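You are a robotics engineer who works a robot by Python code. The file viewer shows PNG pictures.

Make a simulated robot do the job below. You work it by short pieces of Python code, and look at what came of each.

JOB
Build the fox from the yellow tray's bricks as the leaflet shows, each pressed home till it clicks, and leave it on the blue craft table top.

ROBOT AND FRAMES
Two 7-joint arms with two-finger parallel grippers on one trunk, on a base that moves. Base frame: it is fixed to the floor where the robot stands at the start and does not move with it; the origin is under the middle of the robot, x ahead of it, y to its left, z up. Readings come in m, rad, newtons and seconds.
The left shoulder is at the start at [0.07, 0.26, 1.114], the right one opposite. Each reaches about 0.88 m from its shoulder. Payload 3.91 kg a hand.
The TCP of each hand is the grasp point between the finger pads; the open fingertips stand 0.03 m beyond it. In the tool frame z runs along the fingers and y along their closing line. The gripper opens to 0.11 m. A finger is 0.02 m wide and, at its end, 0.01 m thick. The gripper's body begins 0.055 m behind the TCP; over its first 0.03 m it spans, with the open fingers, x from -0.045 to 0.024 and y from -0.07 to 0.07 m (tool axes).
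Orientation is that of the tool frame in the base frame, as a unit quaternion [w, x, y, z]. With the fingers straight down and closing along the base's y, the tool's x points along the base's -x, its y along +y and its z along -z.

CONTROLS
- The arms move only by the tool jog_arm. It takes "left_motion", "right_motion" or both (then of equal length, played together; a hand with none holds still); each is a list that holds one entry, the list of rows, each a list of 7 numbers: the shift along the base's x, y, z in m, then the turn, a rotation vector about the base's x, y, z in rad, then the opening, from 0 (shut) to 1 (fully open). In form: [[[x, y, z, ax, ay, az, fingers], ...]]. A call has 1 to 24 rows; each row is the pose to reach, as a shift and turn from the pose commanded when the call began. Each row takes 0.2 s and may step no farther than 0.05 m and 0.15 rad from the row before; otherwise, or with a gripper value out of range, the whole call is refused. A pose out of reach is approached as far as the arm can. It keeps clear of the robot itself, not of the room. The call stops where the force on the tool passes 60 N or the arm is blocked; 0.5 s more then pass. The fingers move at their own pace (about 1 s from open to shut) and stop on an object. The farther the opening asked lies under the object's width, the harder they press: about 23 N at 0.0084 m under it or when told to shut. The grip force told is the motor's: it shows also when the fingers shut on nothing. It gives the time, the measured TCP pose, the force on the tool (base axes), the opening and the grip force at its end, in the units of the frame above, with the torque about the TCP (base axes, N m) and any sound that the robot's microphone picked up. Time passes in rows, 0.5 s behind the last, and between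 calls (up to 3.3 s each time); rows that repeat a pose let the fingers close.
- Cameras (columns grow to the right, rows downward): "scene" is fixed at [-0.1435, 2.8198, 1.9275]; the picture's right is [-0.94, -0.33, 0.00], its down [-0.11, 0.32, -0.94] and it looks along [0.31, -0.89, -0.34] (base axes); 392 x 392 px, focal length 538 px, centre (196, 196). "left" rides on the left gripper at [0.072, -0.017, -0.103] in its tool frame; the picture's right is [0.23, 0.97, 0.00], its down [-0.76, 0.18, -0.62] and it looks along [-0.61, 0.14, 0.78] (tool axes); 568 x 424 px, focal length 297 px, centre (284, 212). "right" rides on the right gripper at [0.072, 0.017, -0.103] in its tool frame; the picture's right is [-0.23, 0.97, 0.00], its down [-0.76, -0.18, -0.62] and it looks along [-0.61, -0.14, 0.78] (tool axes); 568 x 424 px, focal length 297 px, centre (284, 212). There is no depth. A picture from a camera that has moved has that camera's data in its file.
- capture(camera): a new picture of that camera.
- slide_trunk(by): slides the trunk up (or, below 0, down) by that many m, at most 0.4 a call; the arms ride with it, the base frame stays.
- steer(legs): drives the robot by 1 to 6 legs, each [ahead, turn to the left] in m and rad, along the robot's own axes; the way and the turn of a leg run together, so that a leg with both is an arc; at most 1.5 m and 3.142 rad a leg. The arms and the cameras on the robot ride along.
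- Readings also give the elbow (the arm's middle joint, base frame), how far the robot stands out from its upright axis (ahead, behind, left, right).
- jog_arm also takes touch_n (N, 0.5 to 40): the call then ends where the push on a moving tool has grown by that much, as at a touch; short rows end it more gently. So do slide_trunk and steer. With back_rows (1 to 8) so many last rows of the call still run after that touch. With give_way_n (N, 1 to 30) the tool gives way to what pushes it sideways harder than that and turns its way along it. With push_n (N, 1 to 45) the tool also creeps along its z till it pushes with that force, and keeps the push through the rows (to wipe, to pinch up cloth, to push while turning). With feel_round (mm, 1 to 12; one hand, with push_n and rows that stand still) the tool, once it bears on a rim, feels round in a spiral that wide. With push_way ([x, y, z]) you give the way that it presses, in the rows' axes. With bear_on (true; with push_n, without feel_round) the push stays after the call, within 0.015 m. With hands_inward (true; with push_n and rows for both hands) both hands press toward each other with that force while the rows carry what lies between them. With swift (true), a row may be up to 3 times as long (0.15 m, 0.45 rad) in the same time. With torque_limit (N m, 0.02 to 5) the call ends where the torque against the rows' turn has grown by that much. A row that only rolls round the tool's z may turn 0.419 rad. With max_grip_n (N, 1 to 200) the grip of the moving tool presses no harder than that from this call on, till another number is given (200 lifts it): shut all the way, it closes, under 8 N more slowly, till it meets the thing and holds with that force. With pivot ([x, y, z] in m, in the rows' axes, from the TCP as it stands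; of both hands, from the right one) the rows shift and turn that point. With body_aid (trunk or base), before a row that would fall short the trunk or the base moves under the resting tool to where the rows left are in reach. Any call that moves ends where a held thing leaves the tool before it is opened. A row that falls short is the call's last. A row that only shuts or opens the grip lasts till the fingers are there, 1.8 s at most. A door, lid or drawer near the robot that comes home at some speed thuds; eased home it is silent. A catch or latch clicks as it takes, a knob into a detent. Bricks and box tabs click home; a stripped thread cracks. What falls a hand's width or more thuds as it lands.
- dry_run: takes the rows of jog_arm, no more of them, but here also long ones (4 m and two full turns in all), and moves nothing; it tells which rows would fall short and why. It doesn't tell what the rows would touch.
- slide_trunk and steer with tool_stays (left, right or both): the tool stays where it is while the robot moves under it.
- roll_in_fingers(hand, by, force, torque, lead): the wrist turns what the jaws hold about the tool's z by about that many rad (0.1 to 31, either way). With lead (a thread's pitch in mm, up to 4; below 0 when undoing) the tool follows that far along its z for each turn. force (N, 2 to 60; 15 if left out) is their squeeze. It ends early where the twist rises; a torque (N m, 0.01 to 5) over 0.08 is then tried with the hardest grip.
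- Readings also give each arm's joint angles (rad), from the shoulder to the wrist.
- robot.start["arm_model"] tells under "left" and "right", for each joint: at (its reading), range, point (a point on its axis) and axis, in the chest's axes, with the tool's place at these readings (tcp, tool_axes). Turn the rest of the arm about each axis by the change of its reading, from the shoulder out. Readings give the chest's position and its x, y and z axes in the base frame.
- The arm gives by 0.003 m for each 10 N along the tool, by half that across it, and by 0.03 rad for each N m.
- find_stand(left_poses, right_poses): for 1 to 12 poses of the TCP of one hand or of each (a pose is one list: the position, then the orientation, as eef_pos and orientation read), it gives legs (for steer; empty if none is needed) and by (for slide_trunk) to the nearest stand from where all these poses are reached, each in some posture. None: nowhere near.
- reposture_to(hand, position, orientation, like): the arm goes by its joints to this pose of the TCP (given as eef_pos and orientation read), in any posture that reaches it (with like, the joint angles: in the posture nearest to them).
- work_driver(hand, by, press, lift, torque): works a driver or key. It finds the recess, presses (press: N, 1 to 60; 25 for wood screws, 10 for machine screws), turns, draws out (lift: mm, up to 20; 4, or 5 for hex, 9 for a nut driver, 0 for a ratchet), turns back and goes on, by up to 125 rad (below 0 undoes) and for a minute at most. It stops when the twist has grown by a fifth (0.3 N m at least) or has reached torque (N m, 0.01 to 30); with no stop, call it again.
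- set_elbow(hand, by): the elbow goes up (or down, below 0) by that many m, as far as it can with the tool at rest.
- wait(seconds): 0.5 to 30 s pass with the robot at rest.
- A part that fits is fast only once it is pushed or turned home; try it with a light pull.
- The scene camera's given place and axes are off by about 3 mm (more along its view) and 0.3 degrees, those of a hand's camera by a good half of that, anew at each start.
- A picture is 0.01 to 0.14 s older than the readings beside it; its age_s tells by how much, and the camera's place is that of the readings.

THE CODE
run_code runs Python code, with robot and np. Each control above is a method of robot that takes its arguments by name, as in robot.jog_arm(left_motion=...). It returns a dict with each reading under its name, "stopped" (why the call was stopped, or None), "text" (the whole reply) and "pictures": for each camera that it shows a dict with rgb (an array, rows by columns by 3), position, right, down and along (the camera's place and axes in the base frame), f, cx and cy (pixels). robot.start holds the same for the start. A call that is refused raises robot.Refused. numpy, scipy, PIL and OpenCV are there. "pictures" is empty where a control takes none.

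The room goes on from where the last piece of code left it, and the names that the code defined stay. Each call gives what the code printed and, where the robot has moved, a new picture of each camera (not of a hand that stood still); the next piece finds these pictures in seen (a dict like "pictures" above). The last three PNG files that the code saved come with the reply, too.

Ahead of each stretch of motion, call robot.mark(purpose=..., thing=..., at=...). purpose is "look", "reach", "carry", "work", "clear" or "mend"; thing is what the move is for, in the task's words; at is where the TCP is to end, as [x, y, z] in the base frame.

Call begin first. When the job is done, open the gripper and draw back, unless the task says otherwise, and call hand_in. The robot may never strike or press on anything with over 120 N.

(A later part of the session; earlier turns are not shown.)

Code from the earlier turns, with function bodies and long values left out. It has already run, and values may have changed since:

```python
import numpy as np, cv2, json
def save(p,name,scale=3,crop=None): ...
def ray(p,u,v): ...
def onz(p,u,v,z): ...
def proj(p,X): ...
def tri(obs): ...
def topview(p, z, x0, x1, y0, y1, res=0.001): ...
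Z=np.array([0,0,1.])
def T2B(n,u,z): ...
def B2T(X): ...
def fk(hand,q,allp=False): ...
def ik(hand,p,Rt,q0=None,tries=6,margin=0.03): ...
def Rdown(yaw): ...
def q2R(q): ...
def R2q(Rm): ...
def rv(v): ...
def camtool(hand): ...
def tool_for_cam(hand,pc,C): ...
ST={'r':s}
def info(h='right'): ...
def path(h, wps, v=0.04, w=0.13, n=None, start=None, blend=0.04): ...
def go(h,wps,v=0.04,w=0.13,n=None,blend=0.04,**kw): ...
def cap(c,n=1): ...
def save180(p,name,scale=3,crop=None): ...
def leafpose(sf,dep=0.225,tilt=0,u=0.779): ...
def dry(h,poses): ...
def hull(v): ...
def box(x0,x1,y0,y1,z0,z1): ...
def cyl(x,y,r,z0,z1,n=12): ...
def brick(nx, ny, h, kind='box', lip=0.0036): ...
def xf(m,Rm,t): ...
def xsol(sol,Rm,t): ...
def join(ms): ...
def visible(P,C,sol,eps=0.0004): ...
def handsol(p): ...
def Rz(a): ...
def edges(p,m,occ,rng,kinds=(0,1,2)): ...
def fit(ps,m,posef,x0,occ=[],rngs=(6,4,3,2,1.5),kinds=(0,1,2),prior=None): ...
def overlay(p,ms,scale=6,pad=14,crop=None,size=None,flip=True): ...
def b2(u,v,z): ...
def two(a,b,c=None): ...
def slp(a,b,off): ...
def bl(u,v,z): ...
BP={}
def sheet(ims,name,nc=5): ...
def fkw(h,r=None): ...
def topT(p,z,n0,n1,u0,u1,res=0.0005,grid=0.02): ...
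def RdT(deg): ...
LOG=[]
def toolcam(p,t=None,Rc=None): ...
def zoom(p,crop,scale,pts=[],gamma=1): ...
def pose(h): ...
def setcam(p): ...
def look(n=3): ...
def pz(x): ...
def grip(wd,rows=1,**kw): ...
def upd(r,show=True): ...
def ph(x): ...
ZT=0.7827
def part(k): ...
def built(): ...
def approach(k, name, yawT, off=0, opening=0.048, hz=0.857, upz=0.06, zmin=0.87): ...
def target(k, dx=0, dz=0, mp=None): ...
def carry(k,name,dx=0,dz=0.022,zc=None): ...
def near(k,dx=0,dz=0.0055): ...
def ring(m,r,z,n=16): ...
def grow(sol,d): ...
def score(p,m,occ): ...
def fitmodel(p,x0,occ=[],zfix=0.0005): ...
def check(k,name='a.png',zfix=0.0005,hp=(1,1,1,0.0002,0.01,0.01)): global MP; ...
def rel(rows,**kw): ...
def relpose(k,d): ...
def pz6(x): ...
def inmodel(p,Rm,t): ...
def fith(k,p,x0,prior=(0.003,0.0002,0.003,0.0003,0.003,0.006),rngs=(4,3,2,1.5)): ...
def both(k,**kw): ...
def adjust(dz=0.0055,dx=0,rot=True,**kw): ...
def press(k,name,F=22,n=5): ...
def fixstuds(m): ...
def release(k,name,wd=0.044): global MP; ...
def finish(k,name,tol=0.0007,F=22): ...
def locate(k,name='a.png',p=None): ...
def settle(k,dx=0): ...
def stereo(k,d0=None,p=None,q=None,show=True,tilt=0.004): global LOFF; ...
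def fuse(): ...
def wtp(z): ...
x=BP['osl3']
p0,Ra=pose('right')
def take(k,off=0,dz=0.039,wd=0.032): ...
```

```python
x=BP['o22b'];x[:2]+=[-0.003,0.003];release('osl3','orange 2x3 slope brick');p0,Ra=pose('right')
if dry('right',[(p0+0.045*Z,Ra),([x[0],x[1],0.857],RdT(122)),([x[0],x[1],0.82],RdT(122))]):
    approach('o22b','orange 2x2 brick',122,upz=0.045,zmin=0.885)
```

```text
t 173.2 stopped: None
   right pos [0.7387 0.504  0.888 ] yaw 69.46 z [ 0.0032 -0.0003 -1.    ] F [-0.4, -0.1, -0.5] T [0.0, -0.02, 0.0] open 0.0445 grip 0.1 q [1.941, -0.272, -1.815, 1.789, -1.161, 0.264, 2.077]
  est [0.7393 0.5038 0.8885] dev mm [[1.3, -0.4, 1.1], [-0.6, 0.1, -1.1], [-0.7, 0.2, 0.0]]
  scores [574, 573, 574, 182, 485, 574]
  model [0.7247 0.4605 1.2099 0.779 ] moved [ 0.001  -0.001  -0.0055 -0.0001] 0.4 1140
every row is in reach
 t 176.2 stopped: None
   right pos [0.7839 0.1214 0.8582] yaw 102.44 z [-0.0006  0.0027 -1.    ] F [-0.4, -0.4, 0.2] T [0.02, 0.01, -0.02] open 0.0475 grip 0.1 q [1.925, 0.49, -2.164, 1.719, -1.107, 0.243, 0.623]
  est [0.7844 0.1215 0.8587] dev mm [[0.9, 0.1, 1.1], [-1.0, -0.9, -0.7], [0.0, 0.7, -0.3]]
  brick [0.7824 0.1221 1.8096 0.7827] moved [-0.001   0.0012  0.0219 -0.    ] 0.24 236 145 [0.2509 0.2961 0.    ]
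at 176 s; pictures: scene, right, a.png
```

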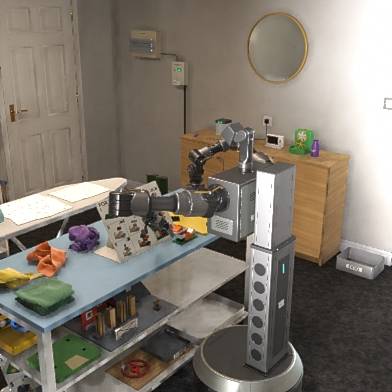

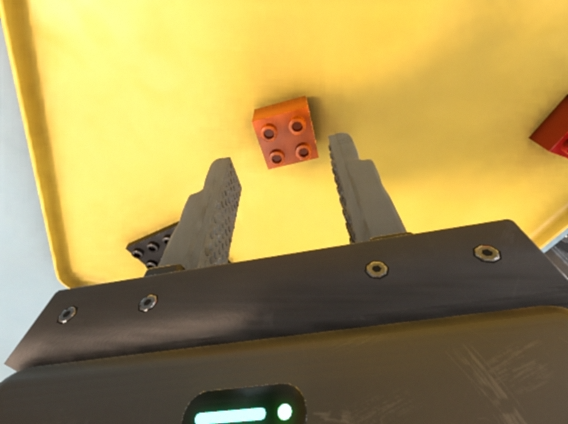

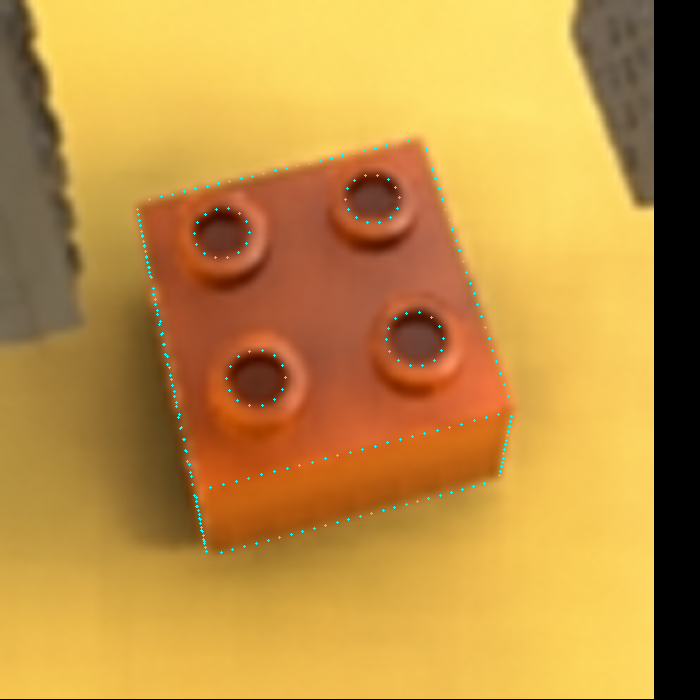

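```python
if take('o22b',dz=0.039):
    carry('o22b','orange 2x2 brick',dx=-0.005,dz=0.013,zc=0.93);stereo('o22b');e=fuse()
    if abs(e[0]+0.005)<0.0045 and abs(e[1])<0.004: settle('o22b',dx=-0.0003)
```

```text
t 177.6 stopped: None
   right pos [0.782  0.122  0.8192] yaw 103.38 z [-0.004   0.0022 -1.    ] F [-0.2, 1.0, 1.0] T [-0.02, 0.0, 0.03] open 0.0475 grip 0.1 q [1.848, 0.487, -2.178, 1.703, -1.068, 0.18, 0.599]
 t 178.3 stopped: None
   right pos [0.7815 0.1221 0.8195] yaw 103.87 z [-0.0024 -0.0036 -1.    ] F [-0.4, -0.1, 0.6] T [0.0, 0.03, -0.01] open 0.0304 grip 23.1 q [1.85, 0.485, -2.18, 1.709, -1.07, 0.173, 0.597]
  est [0.7821 0.1221 0.8199] dev mm [[1.1, -0.0, 0.9], [0.3, -0.1, -0.6], [-1.4, 0.2, -0.3]]
  held [ 0.0002 -0.0005 -0.0007  0.0368 -0.      0.0005] 0.34 157
  gripped True
 t 181.4 stopped: None
   right pos [0.7278 0.4715 0.9003] yaw 69.08 z [-0.0009  0.008  -1.    ] F [0.1, 0.4, 0.0] T [-0.02, 0.02, -0.03] open 0.0304 grip 23.5 q [1.934, -0.171, -1.77, 1.897, -1.206, 0.248, 2.089]
  est [0.7283 0.4713 0.9008] dev mm [[1.1, -0.4, 1.0], [-1.1, 0.0, -0.7], [0.0, 0.4, -0.2]]
  held [ 0.0001 -0.0005 -0.0011  0.0368  0.     -0.0007] 0.29 156
  scores [545, 545, 545, 545, 545, 545]
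  model [0.7249 0.4603 1.2178 0.7797] moved [ 0.0001 -0.0002  0.008   0.0008] 0.27 835
  OFFSET mm [-4.38  0.21 13.83] rot deg [ 0.2  -0.42 -0.77]
  left model [ 0.0005 -0.0026  0.003  -0.0005  0.0042 -0.0009] 0.34 1377
  STEREO mm [-4.85  0.33 14.67] yaw,roll,pitch deg [-0.77  0.2  -0.42] 0.31 83 [67, 66, 66, 66, 64, 62] [ 0.0008 -0.0002]
  ERR mm [-4.6   0.33 14.17] [-0.77  0.2  -0.42]
  settle
 t 182.3 stopped: None
   right pos [0.7295 0.4748 0.891 ] yaw 69.59 z [ 0.0011 -0.0007 -1.    ] F [-0.3, 0.2, 0.1] T [0.04, 0.0, -0.02] open 0.0304 grip 22.8 q [1.918, -0.188, -1.785, 1.883, -1.204, 0.232, 2.08]
  est [0.7298 0.474  0.8913] dev mm [[0.7, -1.6, 0.5], [-0.2, 1.2, -0.4], [-0.5, 0.4, -0.1]]
  held [ 0.0002 -0.0004 -0.0012  0.0365  0.     -0.0023] 0.33 151
  scores [490, 490, 490, 490, 490, 374]
  model [0.7253 0.4605 1.2188 0.7798] moved [0.0004 0.0002 0.0009 0.0001] 0.28 791
  OFFSET mm [-1.93 -0.08  4.57] rot deg [-0.07 -0.08 -0.3 ]
  left model [ 0.0002 -0.0027  0.0016 -0.0003  0.0042  0.0009] 0.34 1337
  STEREO mm [-2.11 -0.03  4.92] yaw,roll,pitch deg [-0.3  -0.07 -0.08] 0.38 68 [47, 47, 53, 46, 46, 45] [0.0003 0.0003]
  ERR mm [-1.86 -0.03  4.42] [-0.3  -0.07 -0.08]
at 182 s; pictures: scene, right, b.png, a.png
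```

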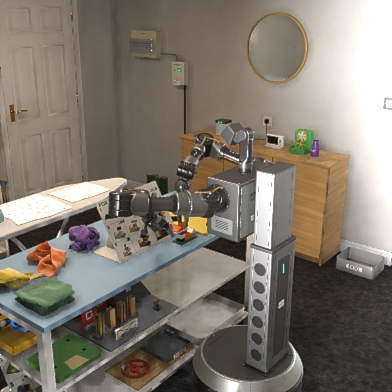

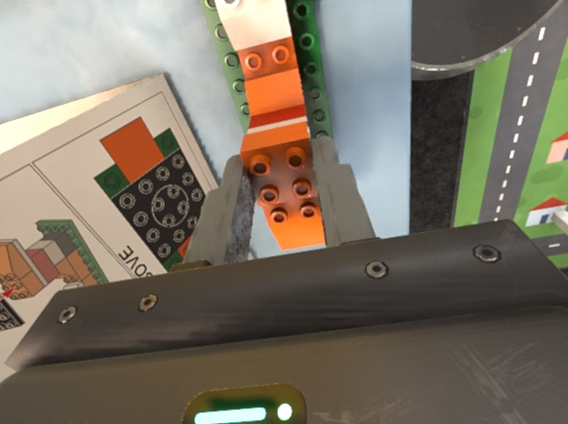

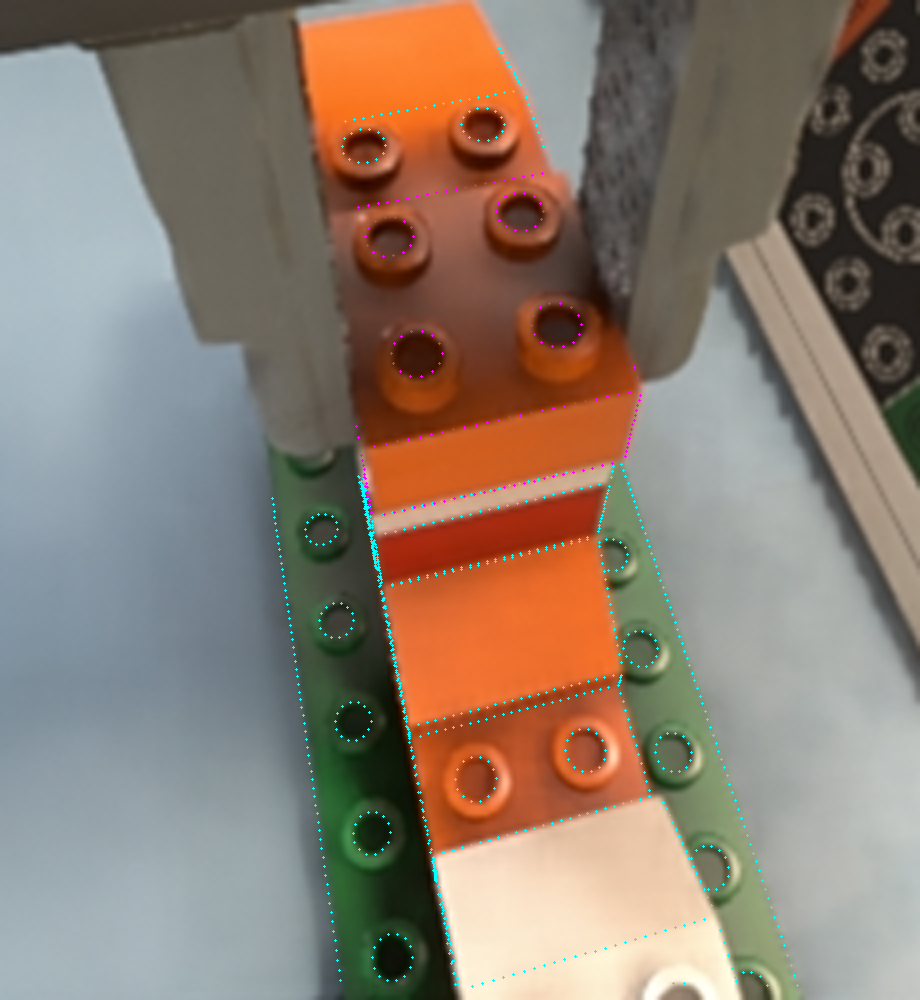

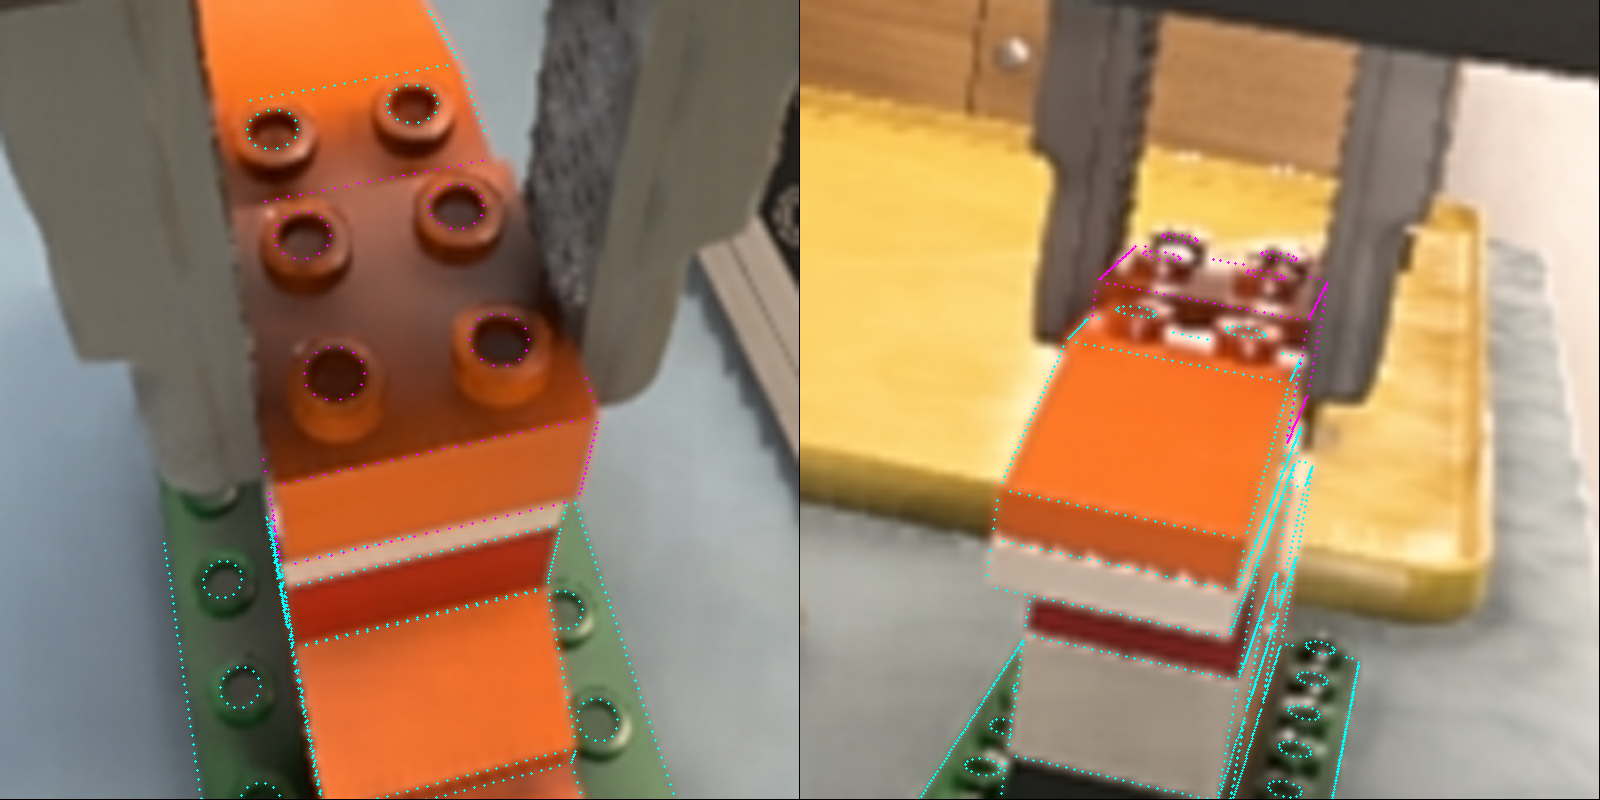

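```python
adjust(0.005,dx=-0.0001,rot=False);both('o22b')
finish('o22b','orange 2x2 brick')
```

```text
t 183.0 stopped: None
   right pos [0.7297 0.4766 0.8908] yaw 69.61 z [ 0.0008 -0.0018 -1.    ] F [0.4, 0.2, -0.3] T [0.01, 0.0, 0.01] open 0.0304 grip 23.3 q [1.918, -0.194, -1.784, 1.878, -1.206, 0.234, 2.08]
  est [0.7296 0.4763 0.8916] dev mm [[-0.1, -0.7, 1.5], [0.5, 0.3, -1.2], [-0.4, 0.4, -0.4]]
  held [ 0.0002 -0.0004 -0.0012  0.0366  0.     -0.0013] 0.22 157
  scores [513, 513, 513, 513, 339, 513]
  model [0.7248 0.4602 1.2193 0.7798] moved [-0.0005 -0.0003  0.0006 -0.    ] 0.3 824
  OFFSET mm [0.49 0.51 4.78] rot deg [-0.05  0.01 -0.3 ]
  left model [ 0.0008 -0.0022  0.0009 -0.0003  0.0037 -0.0003] 0.34 1392
  STEREO mm [0.11 0.61 5.48] yaw,roll,pitch deg [-0.3  -0.05  0.01] 0.34 70 [43, 47, 58, 58, 48, 39] [ 0.0007 -0.0002]
  ERR mm [0.36 0.61 4.98] [-0.3  -0.05  0.01]
 t 183.3 stopped: None
   right pos [0.7294 0.4763 0.8907] yaw 69.67 z [ 0.0005 -0.002  -1.    ] F [-0.2, -0.1, 0.6] T [0.01, -0.02, -0.02] open 0.0304 grip 23.5 q [1.918, -0.194, -1.784, 1.88, -1.206, 0.234, 2.08]
  est [0.7294 0.476  0.8915] dev mm [[0.1, -0.6, 1.6], [0.7, 0.4, -1.1], [-0.8, 0.2, -0.5]]
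  held [ 0.0003 -0.0004 -0.0012  0.0363 -0.     -0.0004] 0.24 157
  scores [512, 511, 512, 512, 511, 512]
  model [0.7246 0.4601 1.2202 0.7798] moved [-0.0002 -0.0001  0.0009 -0.    ] 0.3 827
  OFFSET mm [0.2 0.5 5. ] rot deg [-0.03  0.06 -0.32]
  left model [ 0.0009 -0.0024 -0.0004 -0.0005  0.0048  0.0014] 0.34 1311
  STEREO mm [-0.13  0.59  5.6 ] yaw,roll,pitch deg [-0.32 -0.03  0.06] 0.35 66 [43, 42, 42, 54, 41, 42] [0.0006 0.0002]
  ERR mm [0.12 0.59 5.1 ] [-0.32 -0.03  0.06]
 t 184.7 stopped: None
  >> heard: click
   right pos [0.7303 0.4764 0.8854] yaw 69.71 z [ 0.0052 -0.0013 -1.    ] F [0.4, -2.0, 23.1] T [-0.1, 0.05, 0.04] open 0.0304 grip 22.9 q [1.904, -0.197, -1.792, 1.873, -1.206, 0.218, 2.075]
  est [0.7302 0.4762 0.8861] dev mm [[-0.1, -0.4, 1.4], [-0.3, -0.1, -1.1], [0.4, 0.5, -0.3]]
  held [ 0.0002 -0.0004 -0.0016  0.0361  0.0002 -0.0025] 0.28 157
  scores [458, 457, 458, 168, 458, 336]
  model [0.7254 0.4605 1.2218 0.7796] moved [ 0.0008  0.0004  0.0016 -0.0001] 0.32 781
  OFFSET mm [ 0.2   0.3  -0.04] rot deg [-0.34 -0.16 -0.43]
  left model [ 0.0011 -0.0018 -0.0009 -0.0005  0.0034  0.0014] 0.36 1330
  STEREO mm [-1.05  0.64  2.24] yaw,roll,pitch deg [-0.43 -0.34 -0.16] 0.44 57 [23, 26, 26, 36, 36, 36] [ 0.0023 -0.0001]
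  ERR mm [-0.8   0.64  1.74] [-0.43 -0.34 -0.16]
CLICK True
at 185 s; pictures: scene, right, b.png, a.png
```

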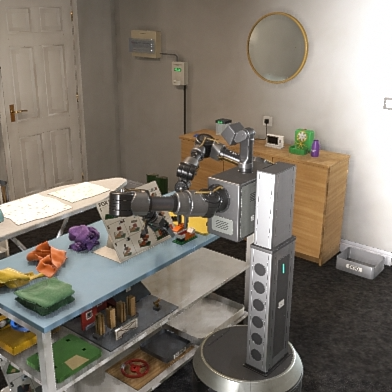

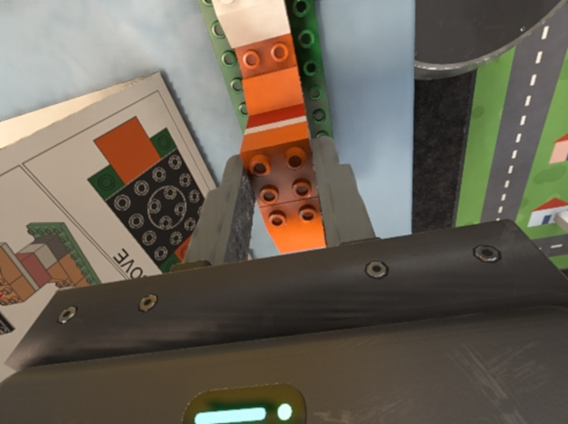

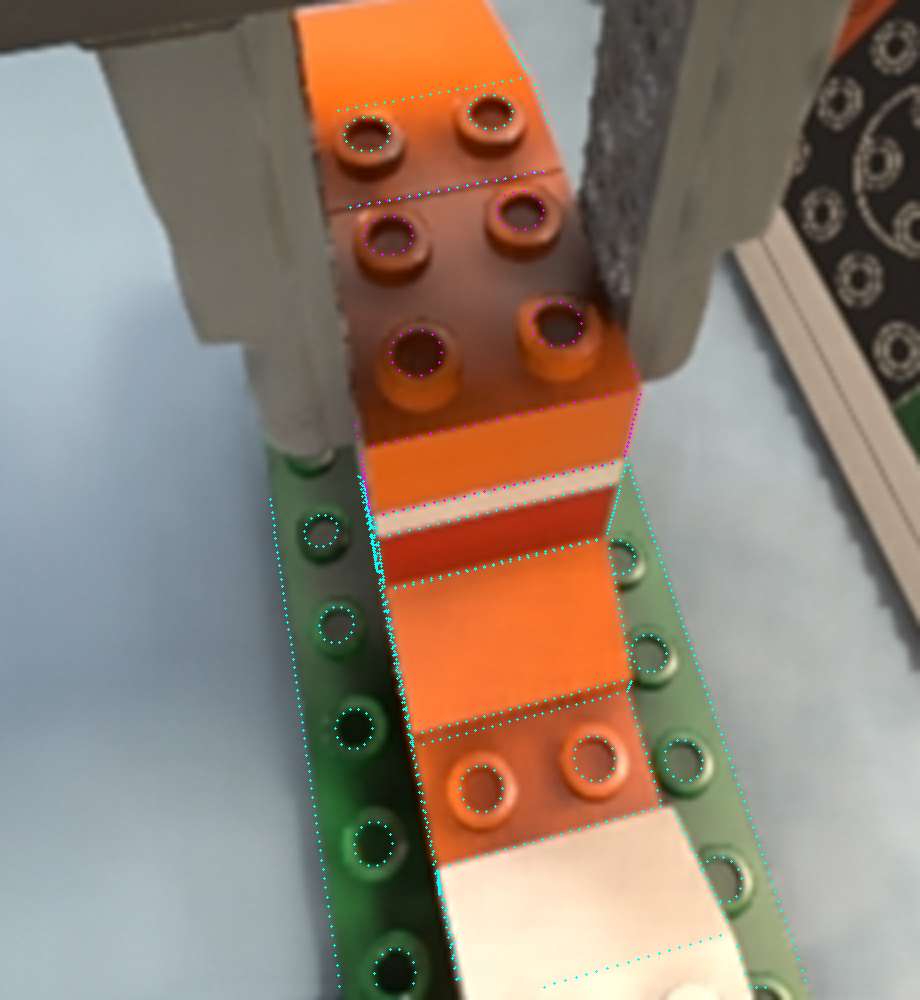

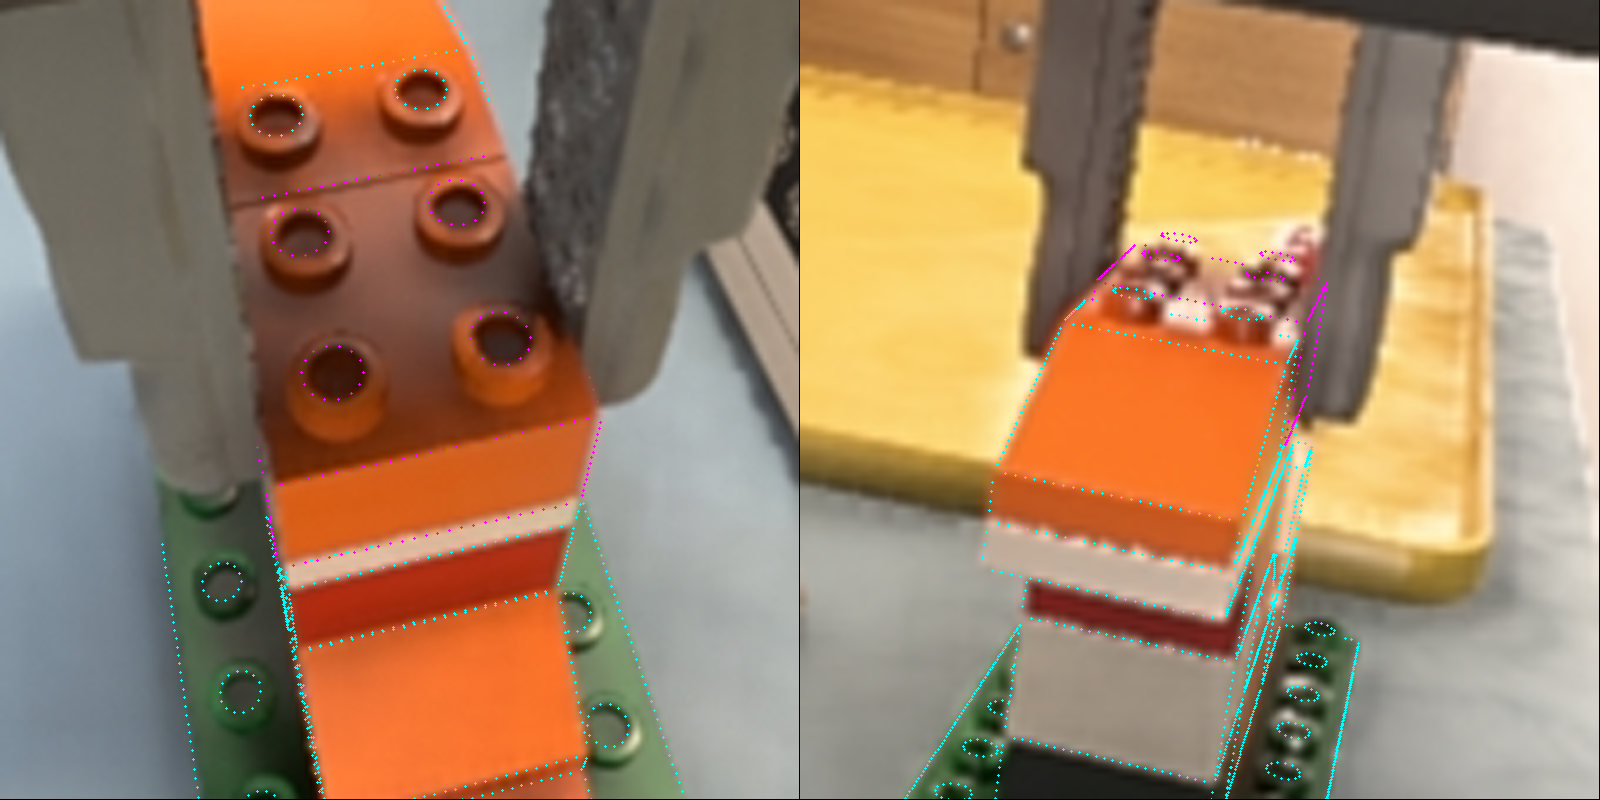

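```python
x=BP['k44'];x[:2]=[0.871,0.235];release('o22b','orange 2x2 brick');p0,Ra=pose('right');ST['dy']=0
tp=np.r_[x[:2],0.85];wps=[(p0+0.04*Z,Ra,None),(T2B(0.15,0.45,0.915),RdT(68),0.07/0.11),(T2B(0.28,0.433,0.875),Rdown(x[2]),0.08/0.11),(tp,Rdown(x[2]),None)]
if dry('right',[w[:2] for w in wps]+[(tp-0.04*Z,Rdown(x[2]))]):
    robot.mark(purpose='reach',thing='black 4x4 plate',at=[tp[0],tp[1],0.815])
    go('right',wps,v=0.04,blend=0.03);locate('k44')
```

```text
t 185.8 stopped: None
   right pos [0.7313 0.4776 0.8879] yaw 69.66 z [-0.0044 -0.0054 -1.    ] F [-0.2, 0.1, -1.2] T [0.02, 0.03, 0.03] open 0.0445 grip 0.0 q [1.909, -0.199, -1.789, 1.866, -1.21, 0.234, 2.07]
  est [0.7315 0.4769 0.8879] dev mm [[0.3, -1.2, -0.1], [-0.5, 1.0, 0.0], [0.2, 0.3, 0.1]]
  scores [867, 865, 866, 697, 867, 699]
  model [0.7259 0.4618 1.2194 0.7792] moved [ 0.0005  0.0013 -0.0024 -0.0005] 0.36 1520
every row is in reach
 t 188.7 stopped: None
   right pos [0.8711 0.2348 0.8484] yaw 27.73 z [ 0.0018  0.003  -1.    ] F [-0.4, -0.3, -0.6] T [0.0, 0.01, 0.01] open 0.0798 grip 0.0 q [1.812, 0.152, -2.051, 1.382, -1.171, 0.307, 1.969]
  est [0.8712 0.2343 0.8489] dev mm [[0.3, -1.0, 1.0], [-1.5, 0.8, -1.3], [1.2, 0.2, 0.3]]
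  brick [0.8732 0.234  0.4617 0.7832] moved [ 0.0022 -0.001  -0.0233  0.0005] 0.26 433 225 [0.3    0.4317 0.    ]
at 189 s; pictures: scene, right, a.png
```

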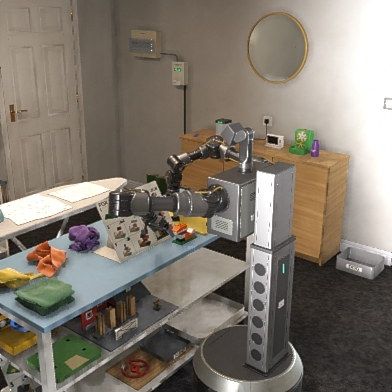

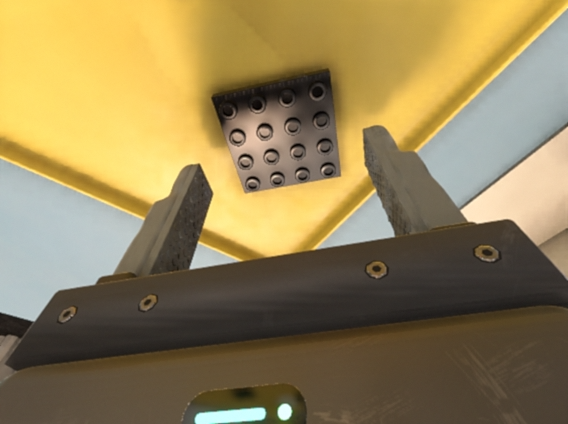

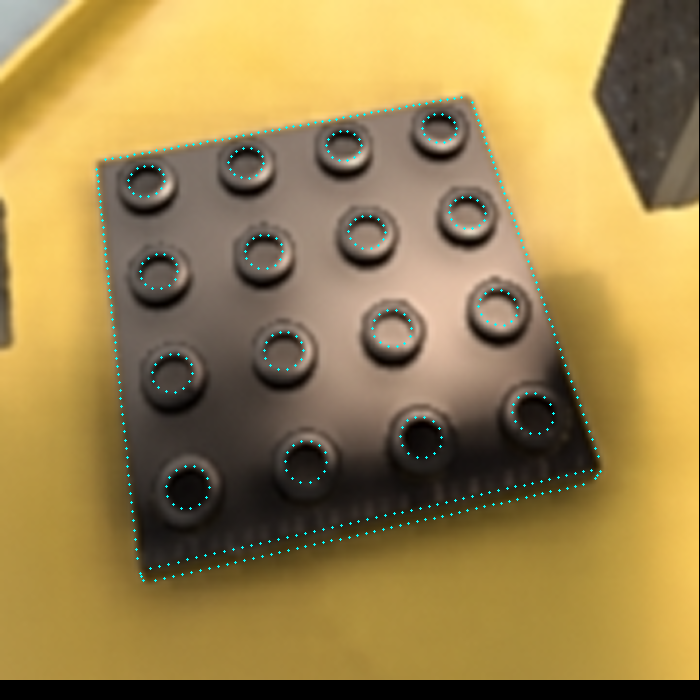

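```python
x=BP['k44'];tp=np.r_[x[:2],0.8152]+Rz(x[2])@[0.006,0.0007,0]
go('right',[(tp+0.008*Z,Rdown(x[2]),0.076/0.11)],v=0.014)
p=look();dz=0.8150-p['tcp'][2];rel([[0,0,dz*0.55],[0,0,dz]],touch_n=3);z=pose('right')[0][2]
grip(0.050);p=look();ST['xh']=fith('k44',p,[0.006,-0.0007,0,z-0.783,0,0],prior=(0.003,0.0003,0.003,0.0005,0.01,0.01),rngs=(5,3,2,1.5))
if 0.059<p['opening']<0.066:
    p0,Ra=pose('right');tp,Rt=target('k44',0,0.014);robot.mark(purpose='carry',thing='black 4x4 plate',at=target('k44')[0].tolist())
    go('right',[(np.r_[p0[:2],0.87],None,None),(T2B(0.14,0.46,0.94),RdT(72),None),(np.r_[tp[:2],0.942],Rt,None),(tp,None,None)],v=0.04,w=0.14,blend=0.025)
    both('k44')
```

```text
t 190.1 stopped: None
   right pos [0.8773 0.2367 0.8232] yaw 26.52 z [ 0.0015 -0.0043 -1.    ] F [-0.1, -0.1, -0.6] T [0.02, 0.01, 0.02] open 0.0772 grip 0.1 q [1.77, 0.119, -2.089, 1.332, -1.133, 0.295, 1.981]
  est [0.8773 0.2361 0.8242] dev mm [[-0.1, -1.1, 2.0], [0.1, 0.4, -0.5], [-0.0, 0.7, -1.5]]
 t 190.8 stopped: None
   right pos [0.8784 0.2377 0.8139] yaw 26.62 z [ 0.0012 -0.0043 -1.    ] F [0.8, -0.3, 0.9] T [0.06, 0.01, 0.01] open 0.0771 grip 0.1 q [1.752, 0.113, -2.093, 1.319, -1.124, 0.284, 1.976]
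 t 191.6 stopped: None
   right pos [0.878 0.237 0.814] yaw 26.57 z [ 0.0003 -0.0015 -1.    ] F [0.8, 0.5, 1.3] T [0.09, 0.03, -0.04] open 0.0629 grip 22.8 q [1.752, 0.117, -2.091, 1.321, -1.124, 0.286, 1.976]
  est [0.8781 0.2368 0.8142] dev mm [[0.2, -0.3, 0.4], [0.2, -0.4, -0.2], [-0.4, 0.8, -0.2]]
  held [ 0.0061 -0.0007 -0.0019  0.0318 -0.0063 -0.0009] 0.22 390
 t 194.9 stopped: None
   right pos [0.732  0.484  0.9138] yaw 70.09 z [ 0.0013 -0.0014 -1.    ] F [-0.3, -0.3, -0.2] T [0.01, 0.02, -0.02] open 0.0629 grip 23.3 q [2.002, -0.208, -1.791, 1.864, -1.155, 0.307, 2.082]
  est [0.7324 0.4834 0.9147] dev mm [[0.8, -1.1, 1.8], [0.1, 0.1, -0.2], [-0.9, 1.1, -1.6]]
  held [ 0.006  -0.0007 -0.0022  0.0319 -0.0065 -0.0003] 0.23 380
  scores [281, 281, 279, 281, 280, 280]
  model [0.7259 0.4618 1.2223 0.7794] moved [0.     0.     0.0029 0.0003] 0.28 441
  OFFSET mm [ 0.51  0.53 13.79] rot deg [ 0.25  0.03 -0.07]
  left model [ 0.0021 -0.0044  0.0027 -0.0006  0.0039 -0.0022] 0.35 1499
  STEREO mm [-0.11  0.71 15.08] yaw,roll,pitch deg [-0.07  0.25  0.03] 0.33 131 [75, 85, 98, 98, 98, 98] [ 0.0013 -0.    ]
  ERR mm [ 0.14  0.71 14.58] [-0.07  0.25  0.03]
at 195 s; pictures: scene, right, b.png, a.png
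```

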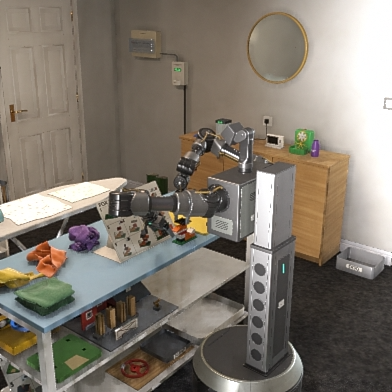

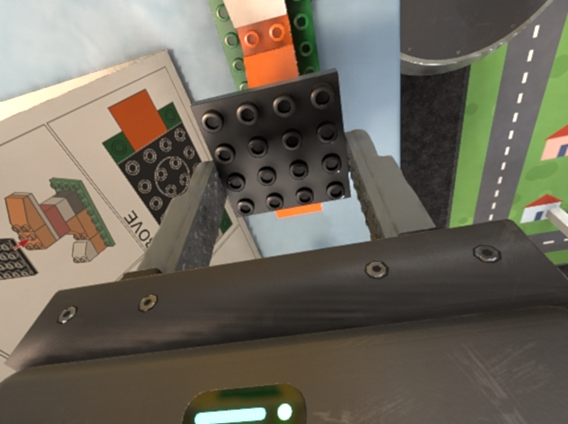

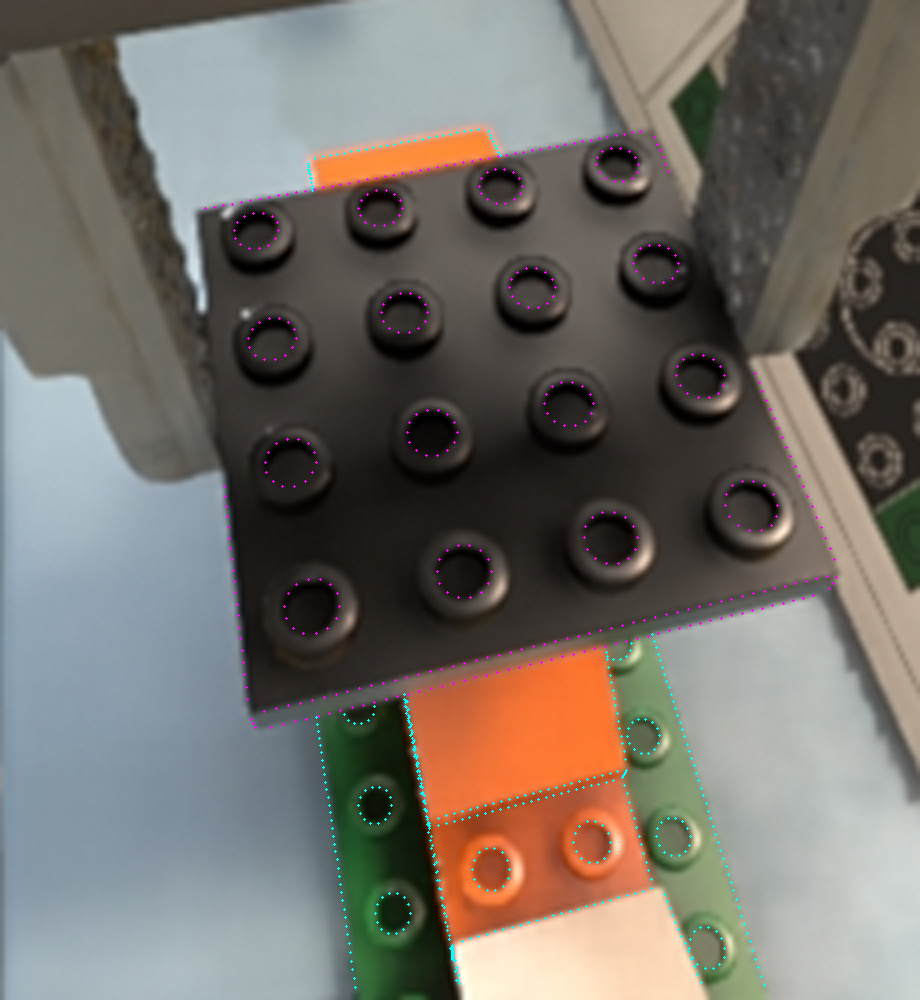

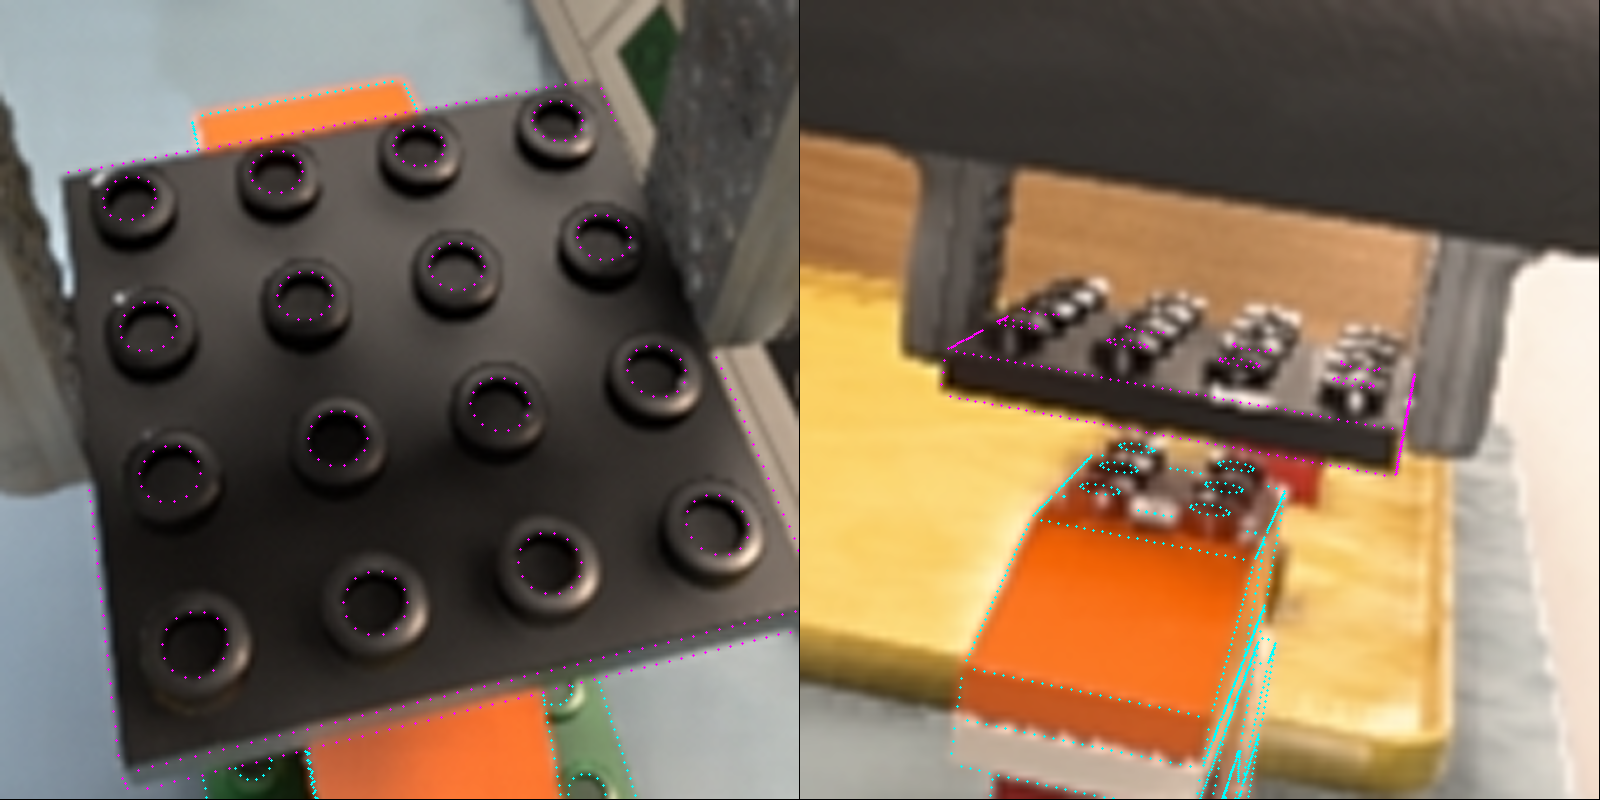

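```python
ST['e'][2]=0.0142;ST['e'][0]=0.0003;ST['e'][1]=0.0005
settle('k44')
```

```text
settle
 t 195.8 stopped: None
   right pos [0.7318 0.4829 0.906 ] yaw 70.13 z [ 0.0015 -0.0011 -1.    ] F [0.1, -0.7, 0.0] T [0.02, 0.0, 0.01] open 0.0629 grip 23.6 q [1.986, -0.209, -1.801, 1.868, -1.152, 0.288, 2.082]
  est [0.7321 0.4827 0.9066] dev mm [[0.5, -0.6, 1.3], [0.6, -0.3, -0.2], [-1.1, 0.8, -1.1]]
  held [ 0.0063 -0.0008 -0.002   0.0313 -0.0065  0.0056] 0.28 383
  scores [284, 284, 284, 284, 284, 284]
  model [0.7259 0.462  1.2173 0.7794] moved [-0.      0.0002 -0.005  -0.    ] 0.29 452
  OFFSET mm [-0.79  0.53  6.32] rot deg [0.28 0.35 0.3 ]
  left model [ 0.0021 -0.0042  0.0074 -0.0001  0.0027 -0.0019] 0.34 1418
  STEREO mm [-1.12  0.62  7.  ] yaw,roll,pitch deg [0.3  0.28 0.35] 0.31 150 [126, 147, 149, 149, 146, 140] [ 0.0007 -0.0001]
  ERR mm [-0.87  0.62  6.5 ] [0.3  0.28 0.35]
at 196 s; pictures: scene, right, b.png, a.png
```

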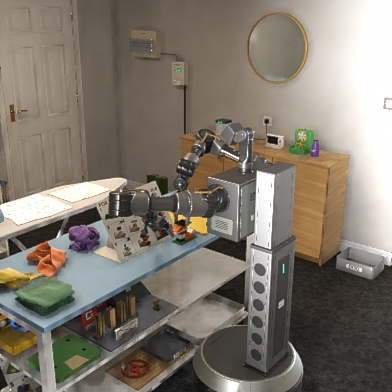

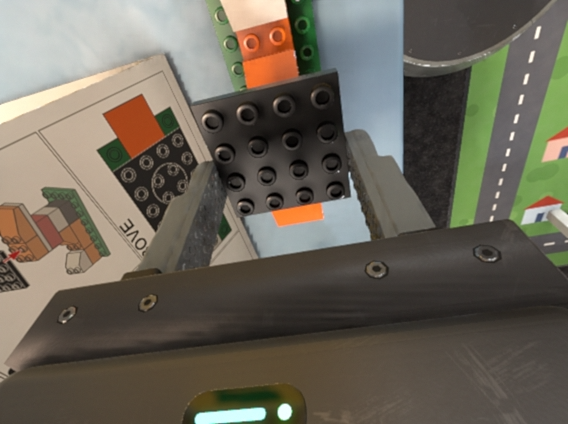

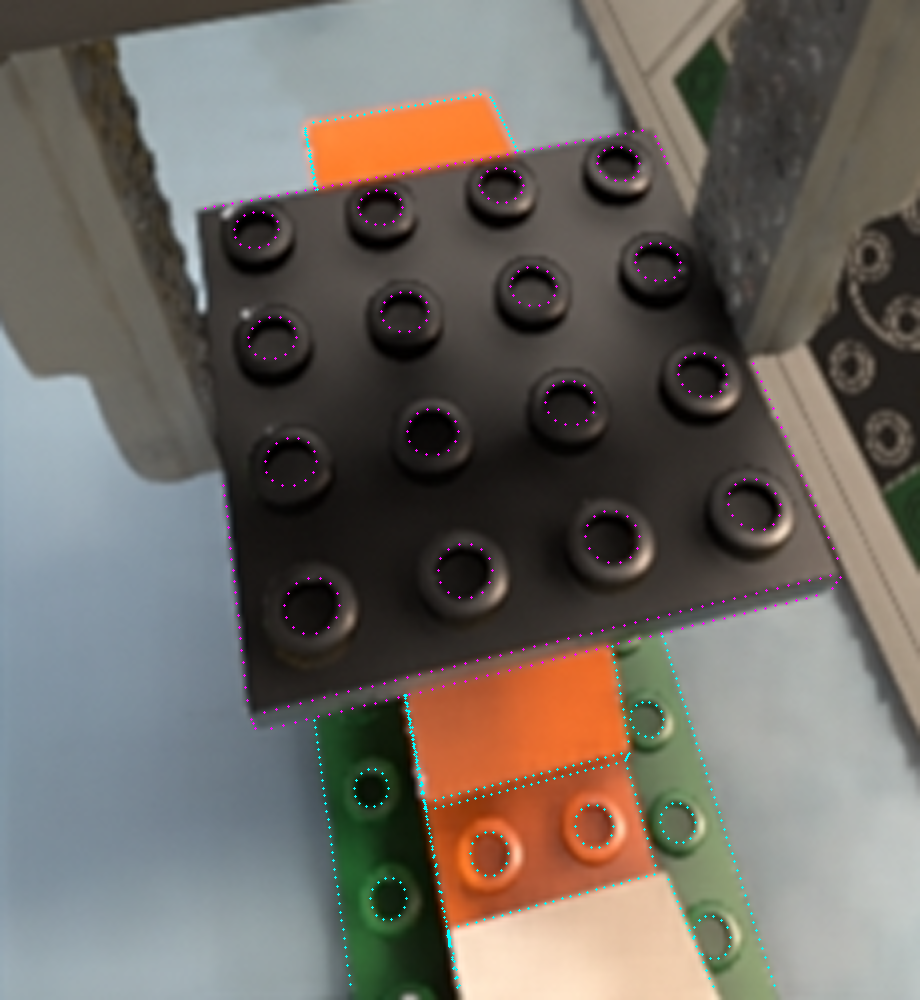

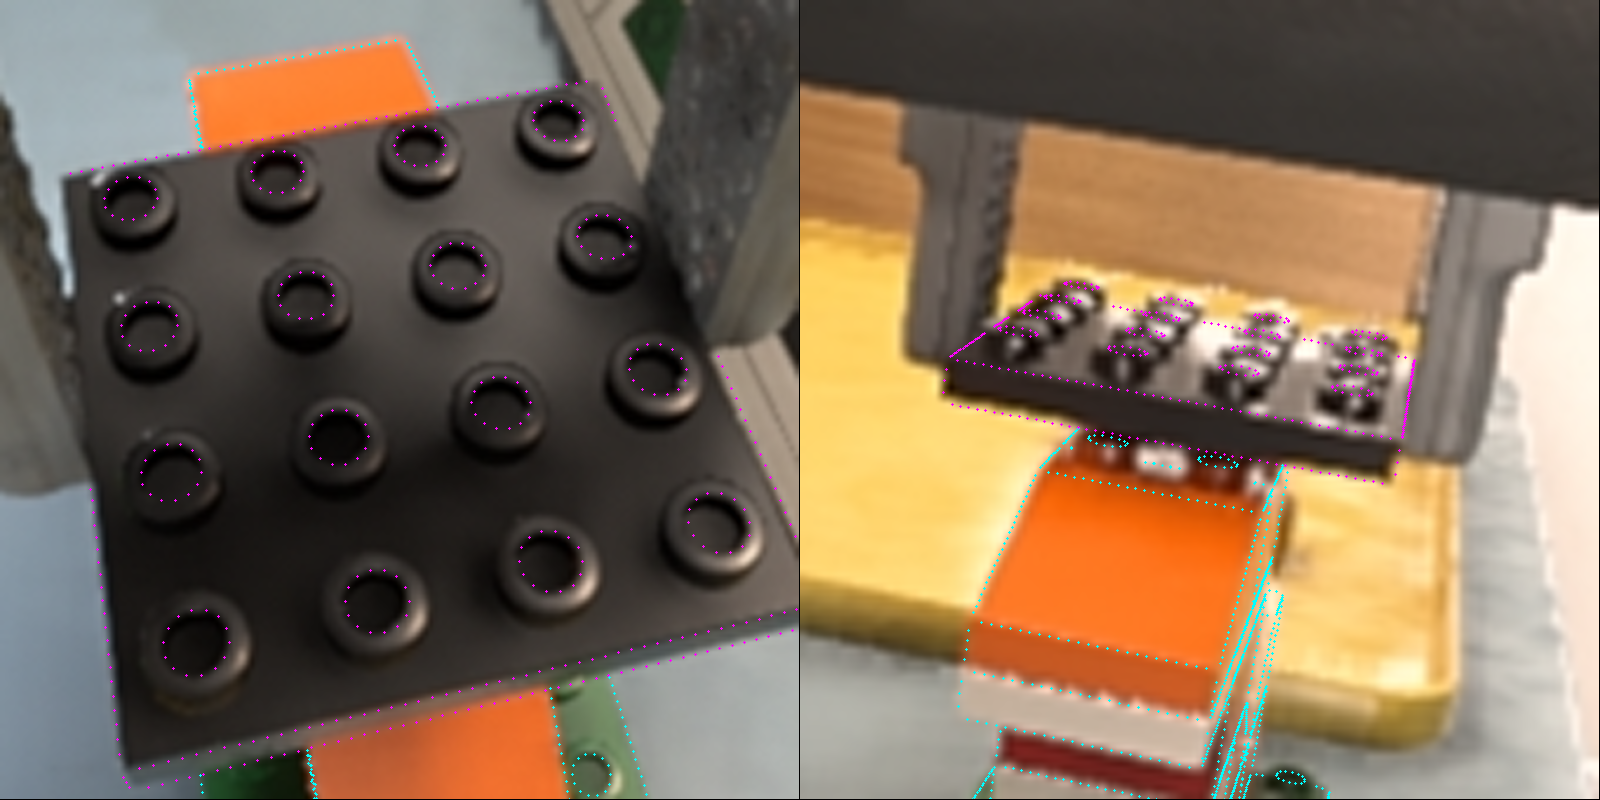

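```python
finish('k44','black 4x4 plate')
```

```text
t 196.4 stopped: None
   right pos [0.7319 0.4842 0.9046] yaw 70.10 z [ 0.0008 -0.002  -1.    ] F [0.4, 0.3, 0.2] T [-0.01, -0.04, -0.01] open 0.0629 grip 22.6 q [1.983, -0.213, -1.805, 1.861, -1.152, 0.288, 2.079]
  est [0.7325 0.4836 0.9051] dev mm [[1.1, -1.2, 1.1], [-0.7, 0.8, 0.3], [-0.4, 0.4, -1.4]]
  held [ 0.0063 -0.0008 -0.0018  0.0312 -0.0063  0.0088] 0.27 382
  scores [294, 294, 293, 294, 294, 294]
  model [0.7253 0.4621 1.2177 0.7794] moved [-0.0006  0.0001  0.0003 -0.0001] 0.28 455
  OFFSET mm [ 0.28 -0.19  4.96] rot deg [0.26 0.58 0.22]
  left model [ 0.0029 -0.004   0.0074 -0.      0.0027 -0.0016] 0.34 1284
  STEREO mm [-0.07 -0.09  5.7 ] yaw,roll,pitch deg [0.22 0.26 0.58] 0.35 154 [123, 146, 146, 146, 146, 144] [0.0007 0.    ]
  ERR mm [ 0.18 -0.09  5.2 ] [0.22 0.26 0.58]
 t 197.8 stopped: None
  >> heard: click
   right pos [0.732  0.4825 0.8989] yaw 70.08 z [ 0.0049 -0.0007 -1.    ] F [-1.6, -2.5, 22.9] T [-0.08, -0.02, 0.02] open 0.0629 grip 23.1 q [1.969, -0.215, -1.813, 1.859, -1.152, 0.271, 2.077]
  est [0.7326 0.4823 0.8995] dev mm [[1.2, -0.3, 1.3], [-0.4, -0.1, -0.4], [-0.8, 0.4, -0.8]]
  held [ 0.0064 -0.0008 -0.0013  0.0309 -0.0058  0.011 ] 0.28 379
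  scores [292, 292, 292, 96, 278, 292]
  model [0.726  0.461  1.2174 0.7791] moved [ 0.0007 -0.0011 -0.0003 -0.0002] 0.29 464
  OFFSET mm [-0.12  0.19 -0.12] rot deg [0.01 0.6  0.26]
  left model [ 0.0012 -0.0019  0.0073 -0.0007  0.0031 -0.0011] 0.34 1382
  STEREO mm [-0.47  0.3   0.61] yaw,roll,pitch deg [0.26 0.01 0.6 ] 0.31 252 [122, 208, 158, 157, 157, 157] [ 0.0007 -0.0004]
  ERR mm [-0.22  0.3   0.11] [0.26 0.01 0.6 ]
CLICK True
at 198 s; pictures: scene, right, b.png, a.png
```

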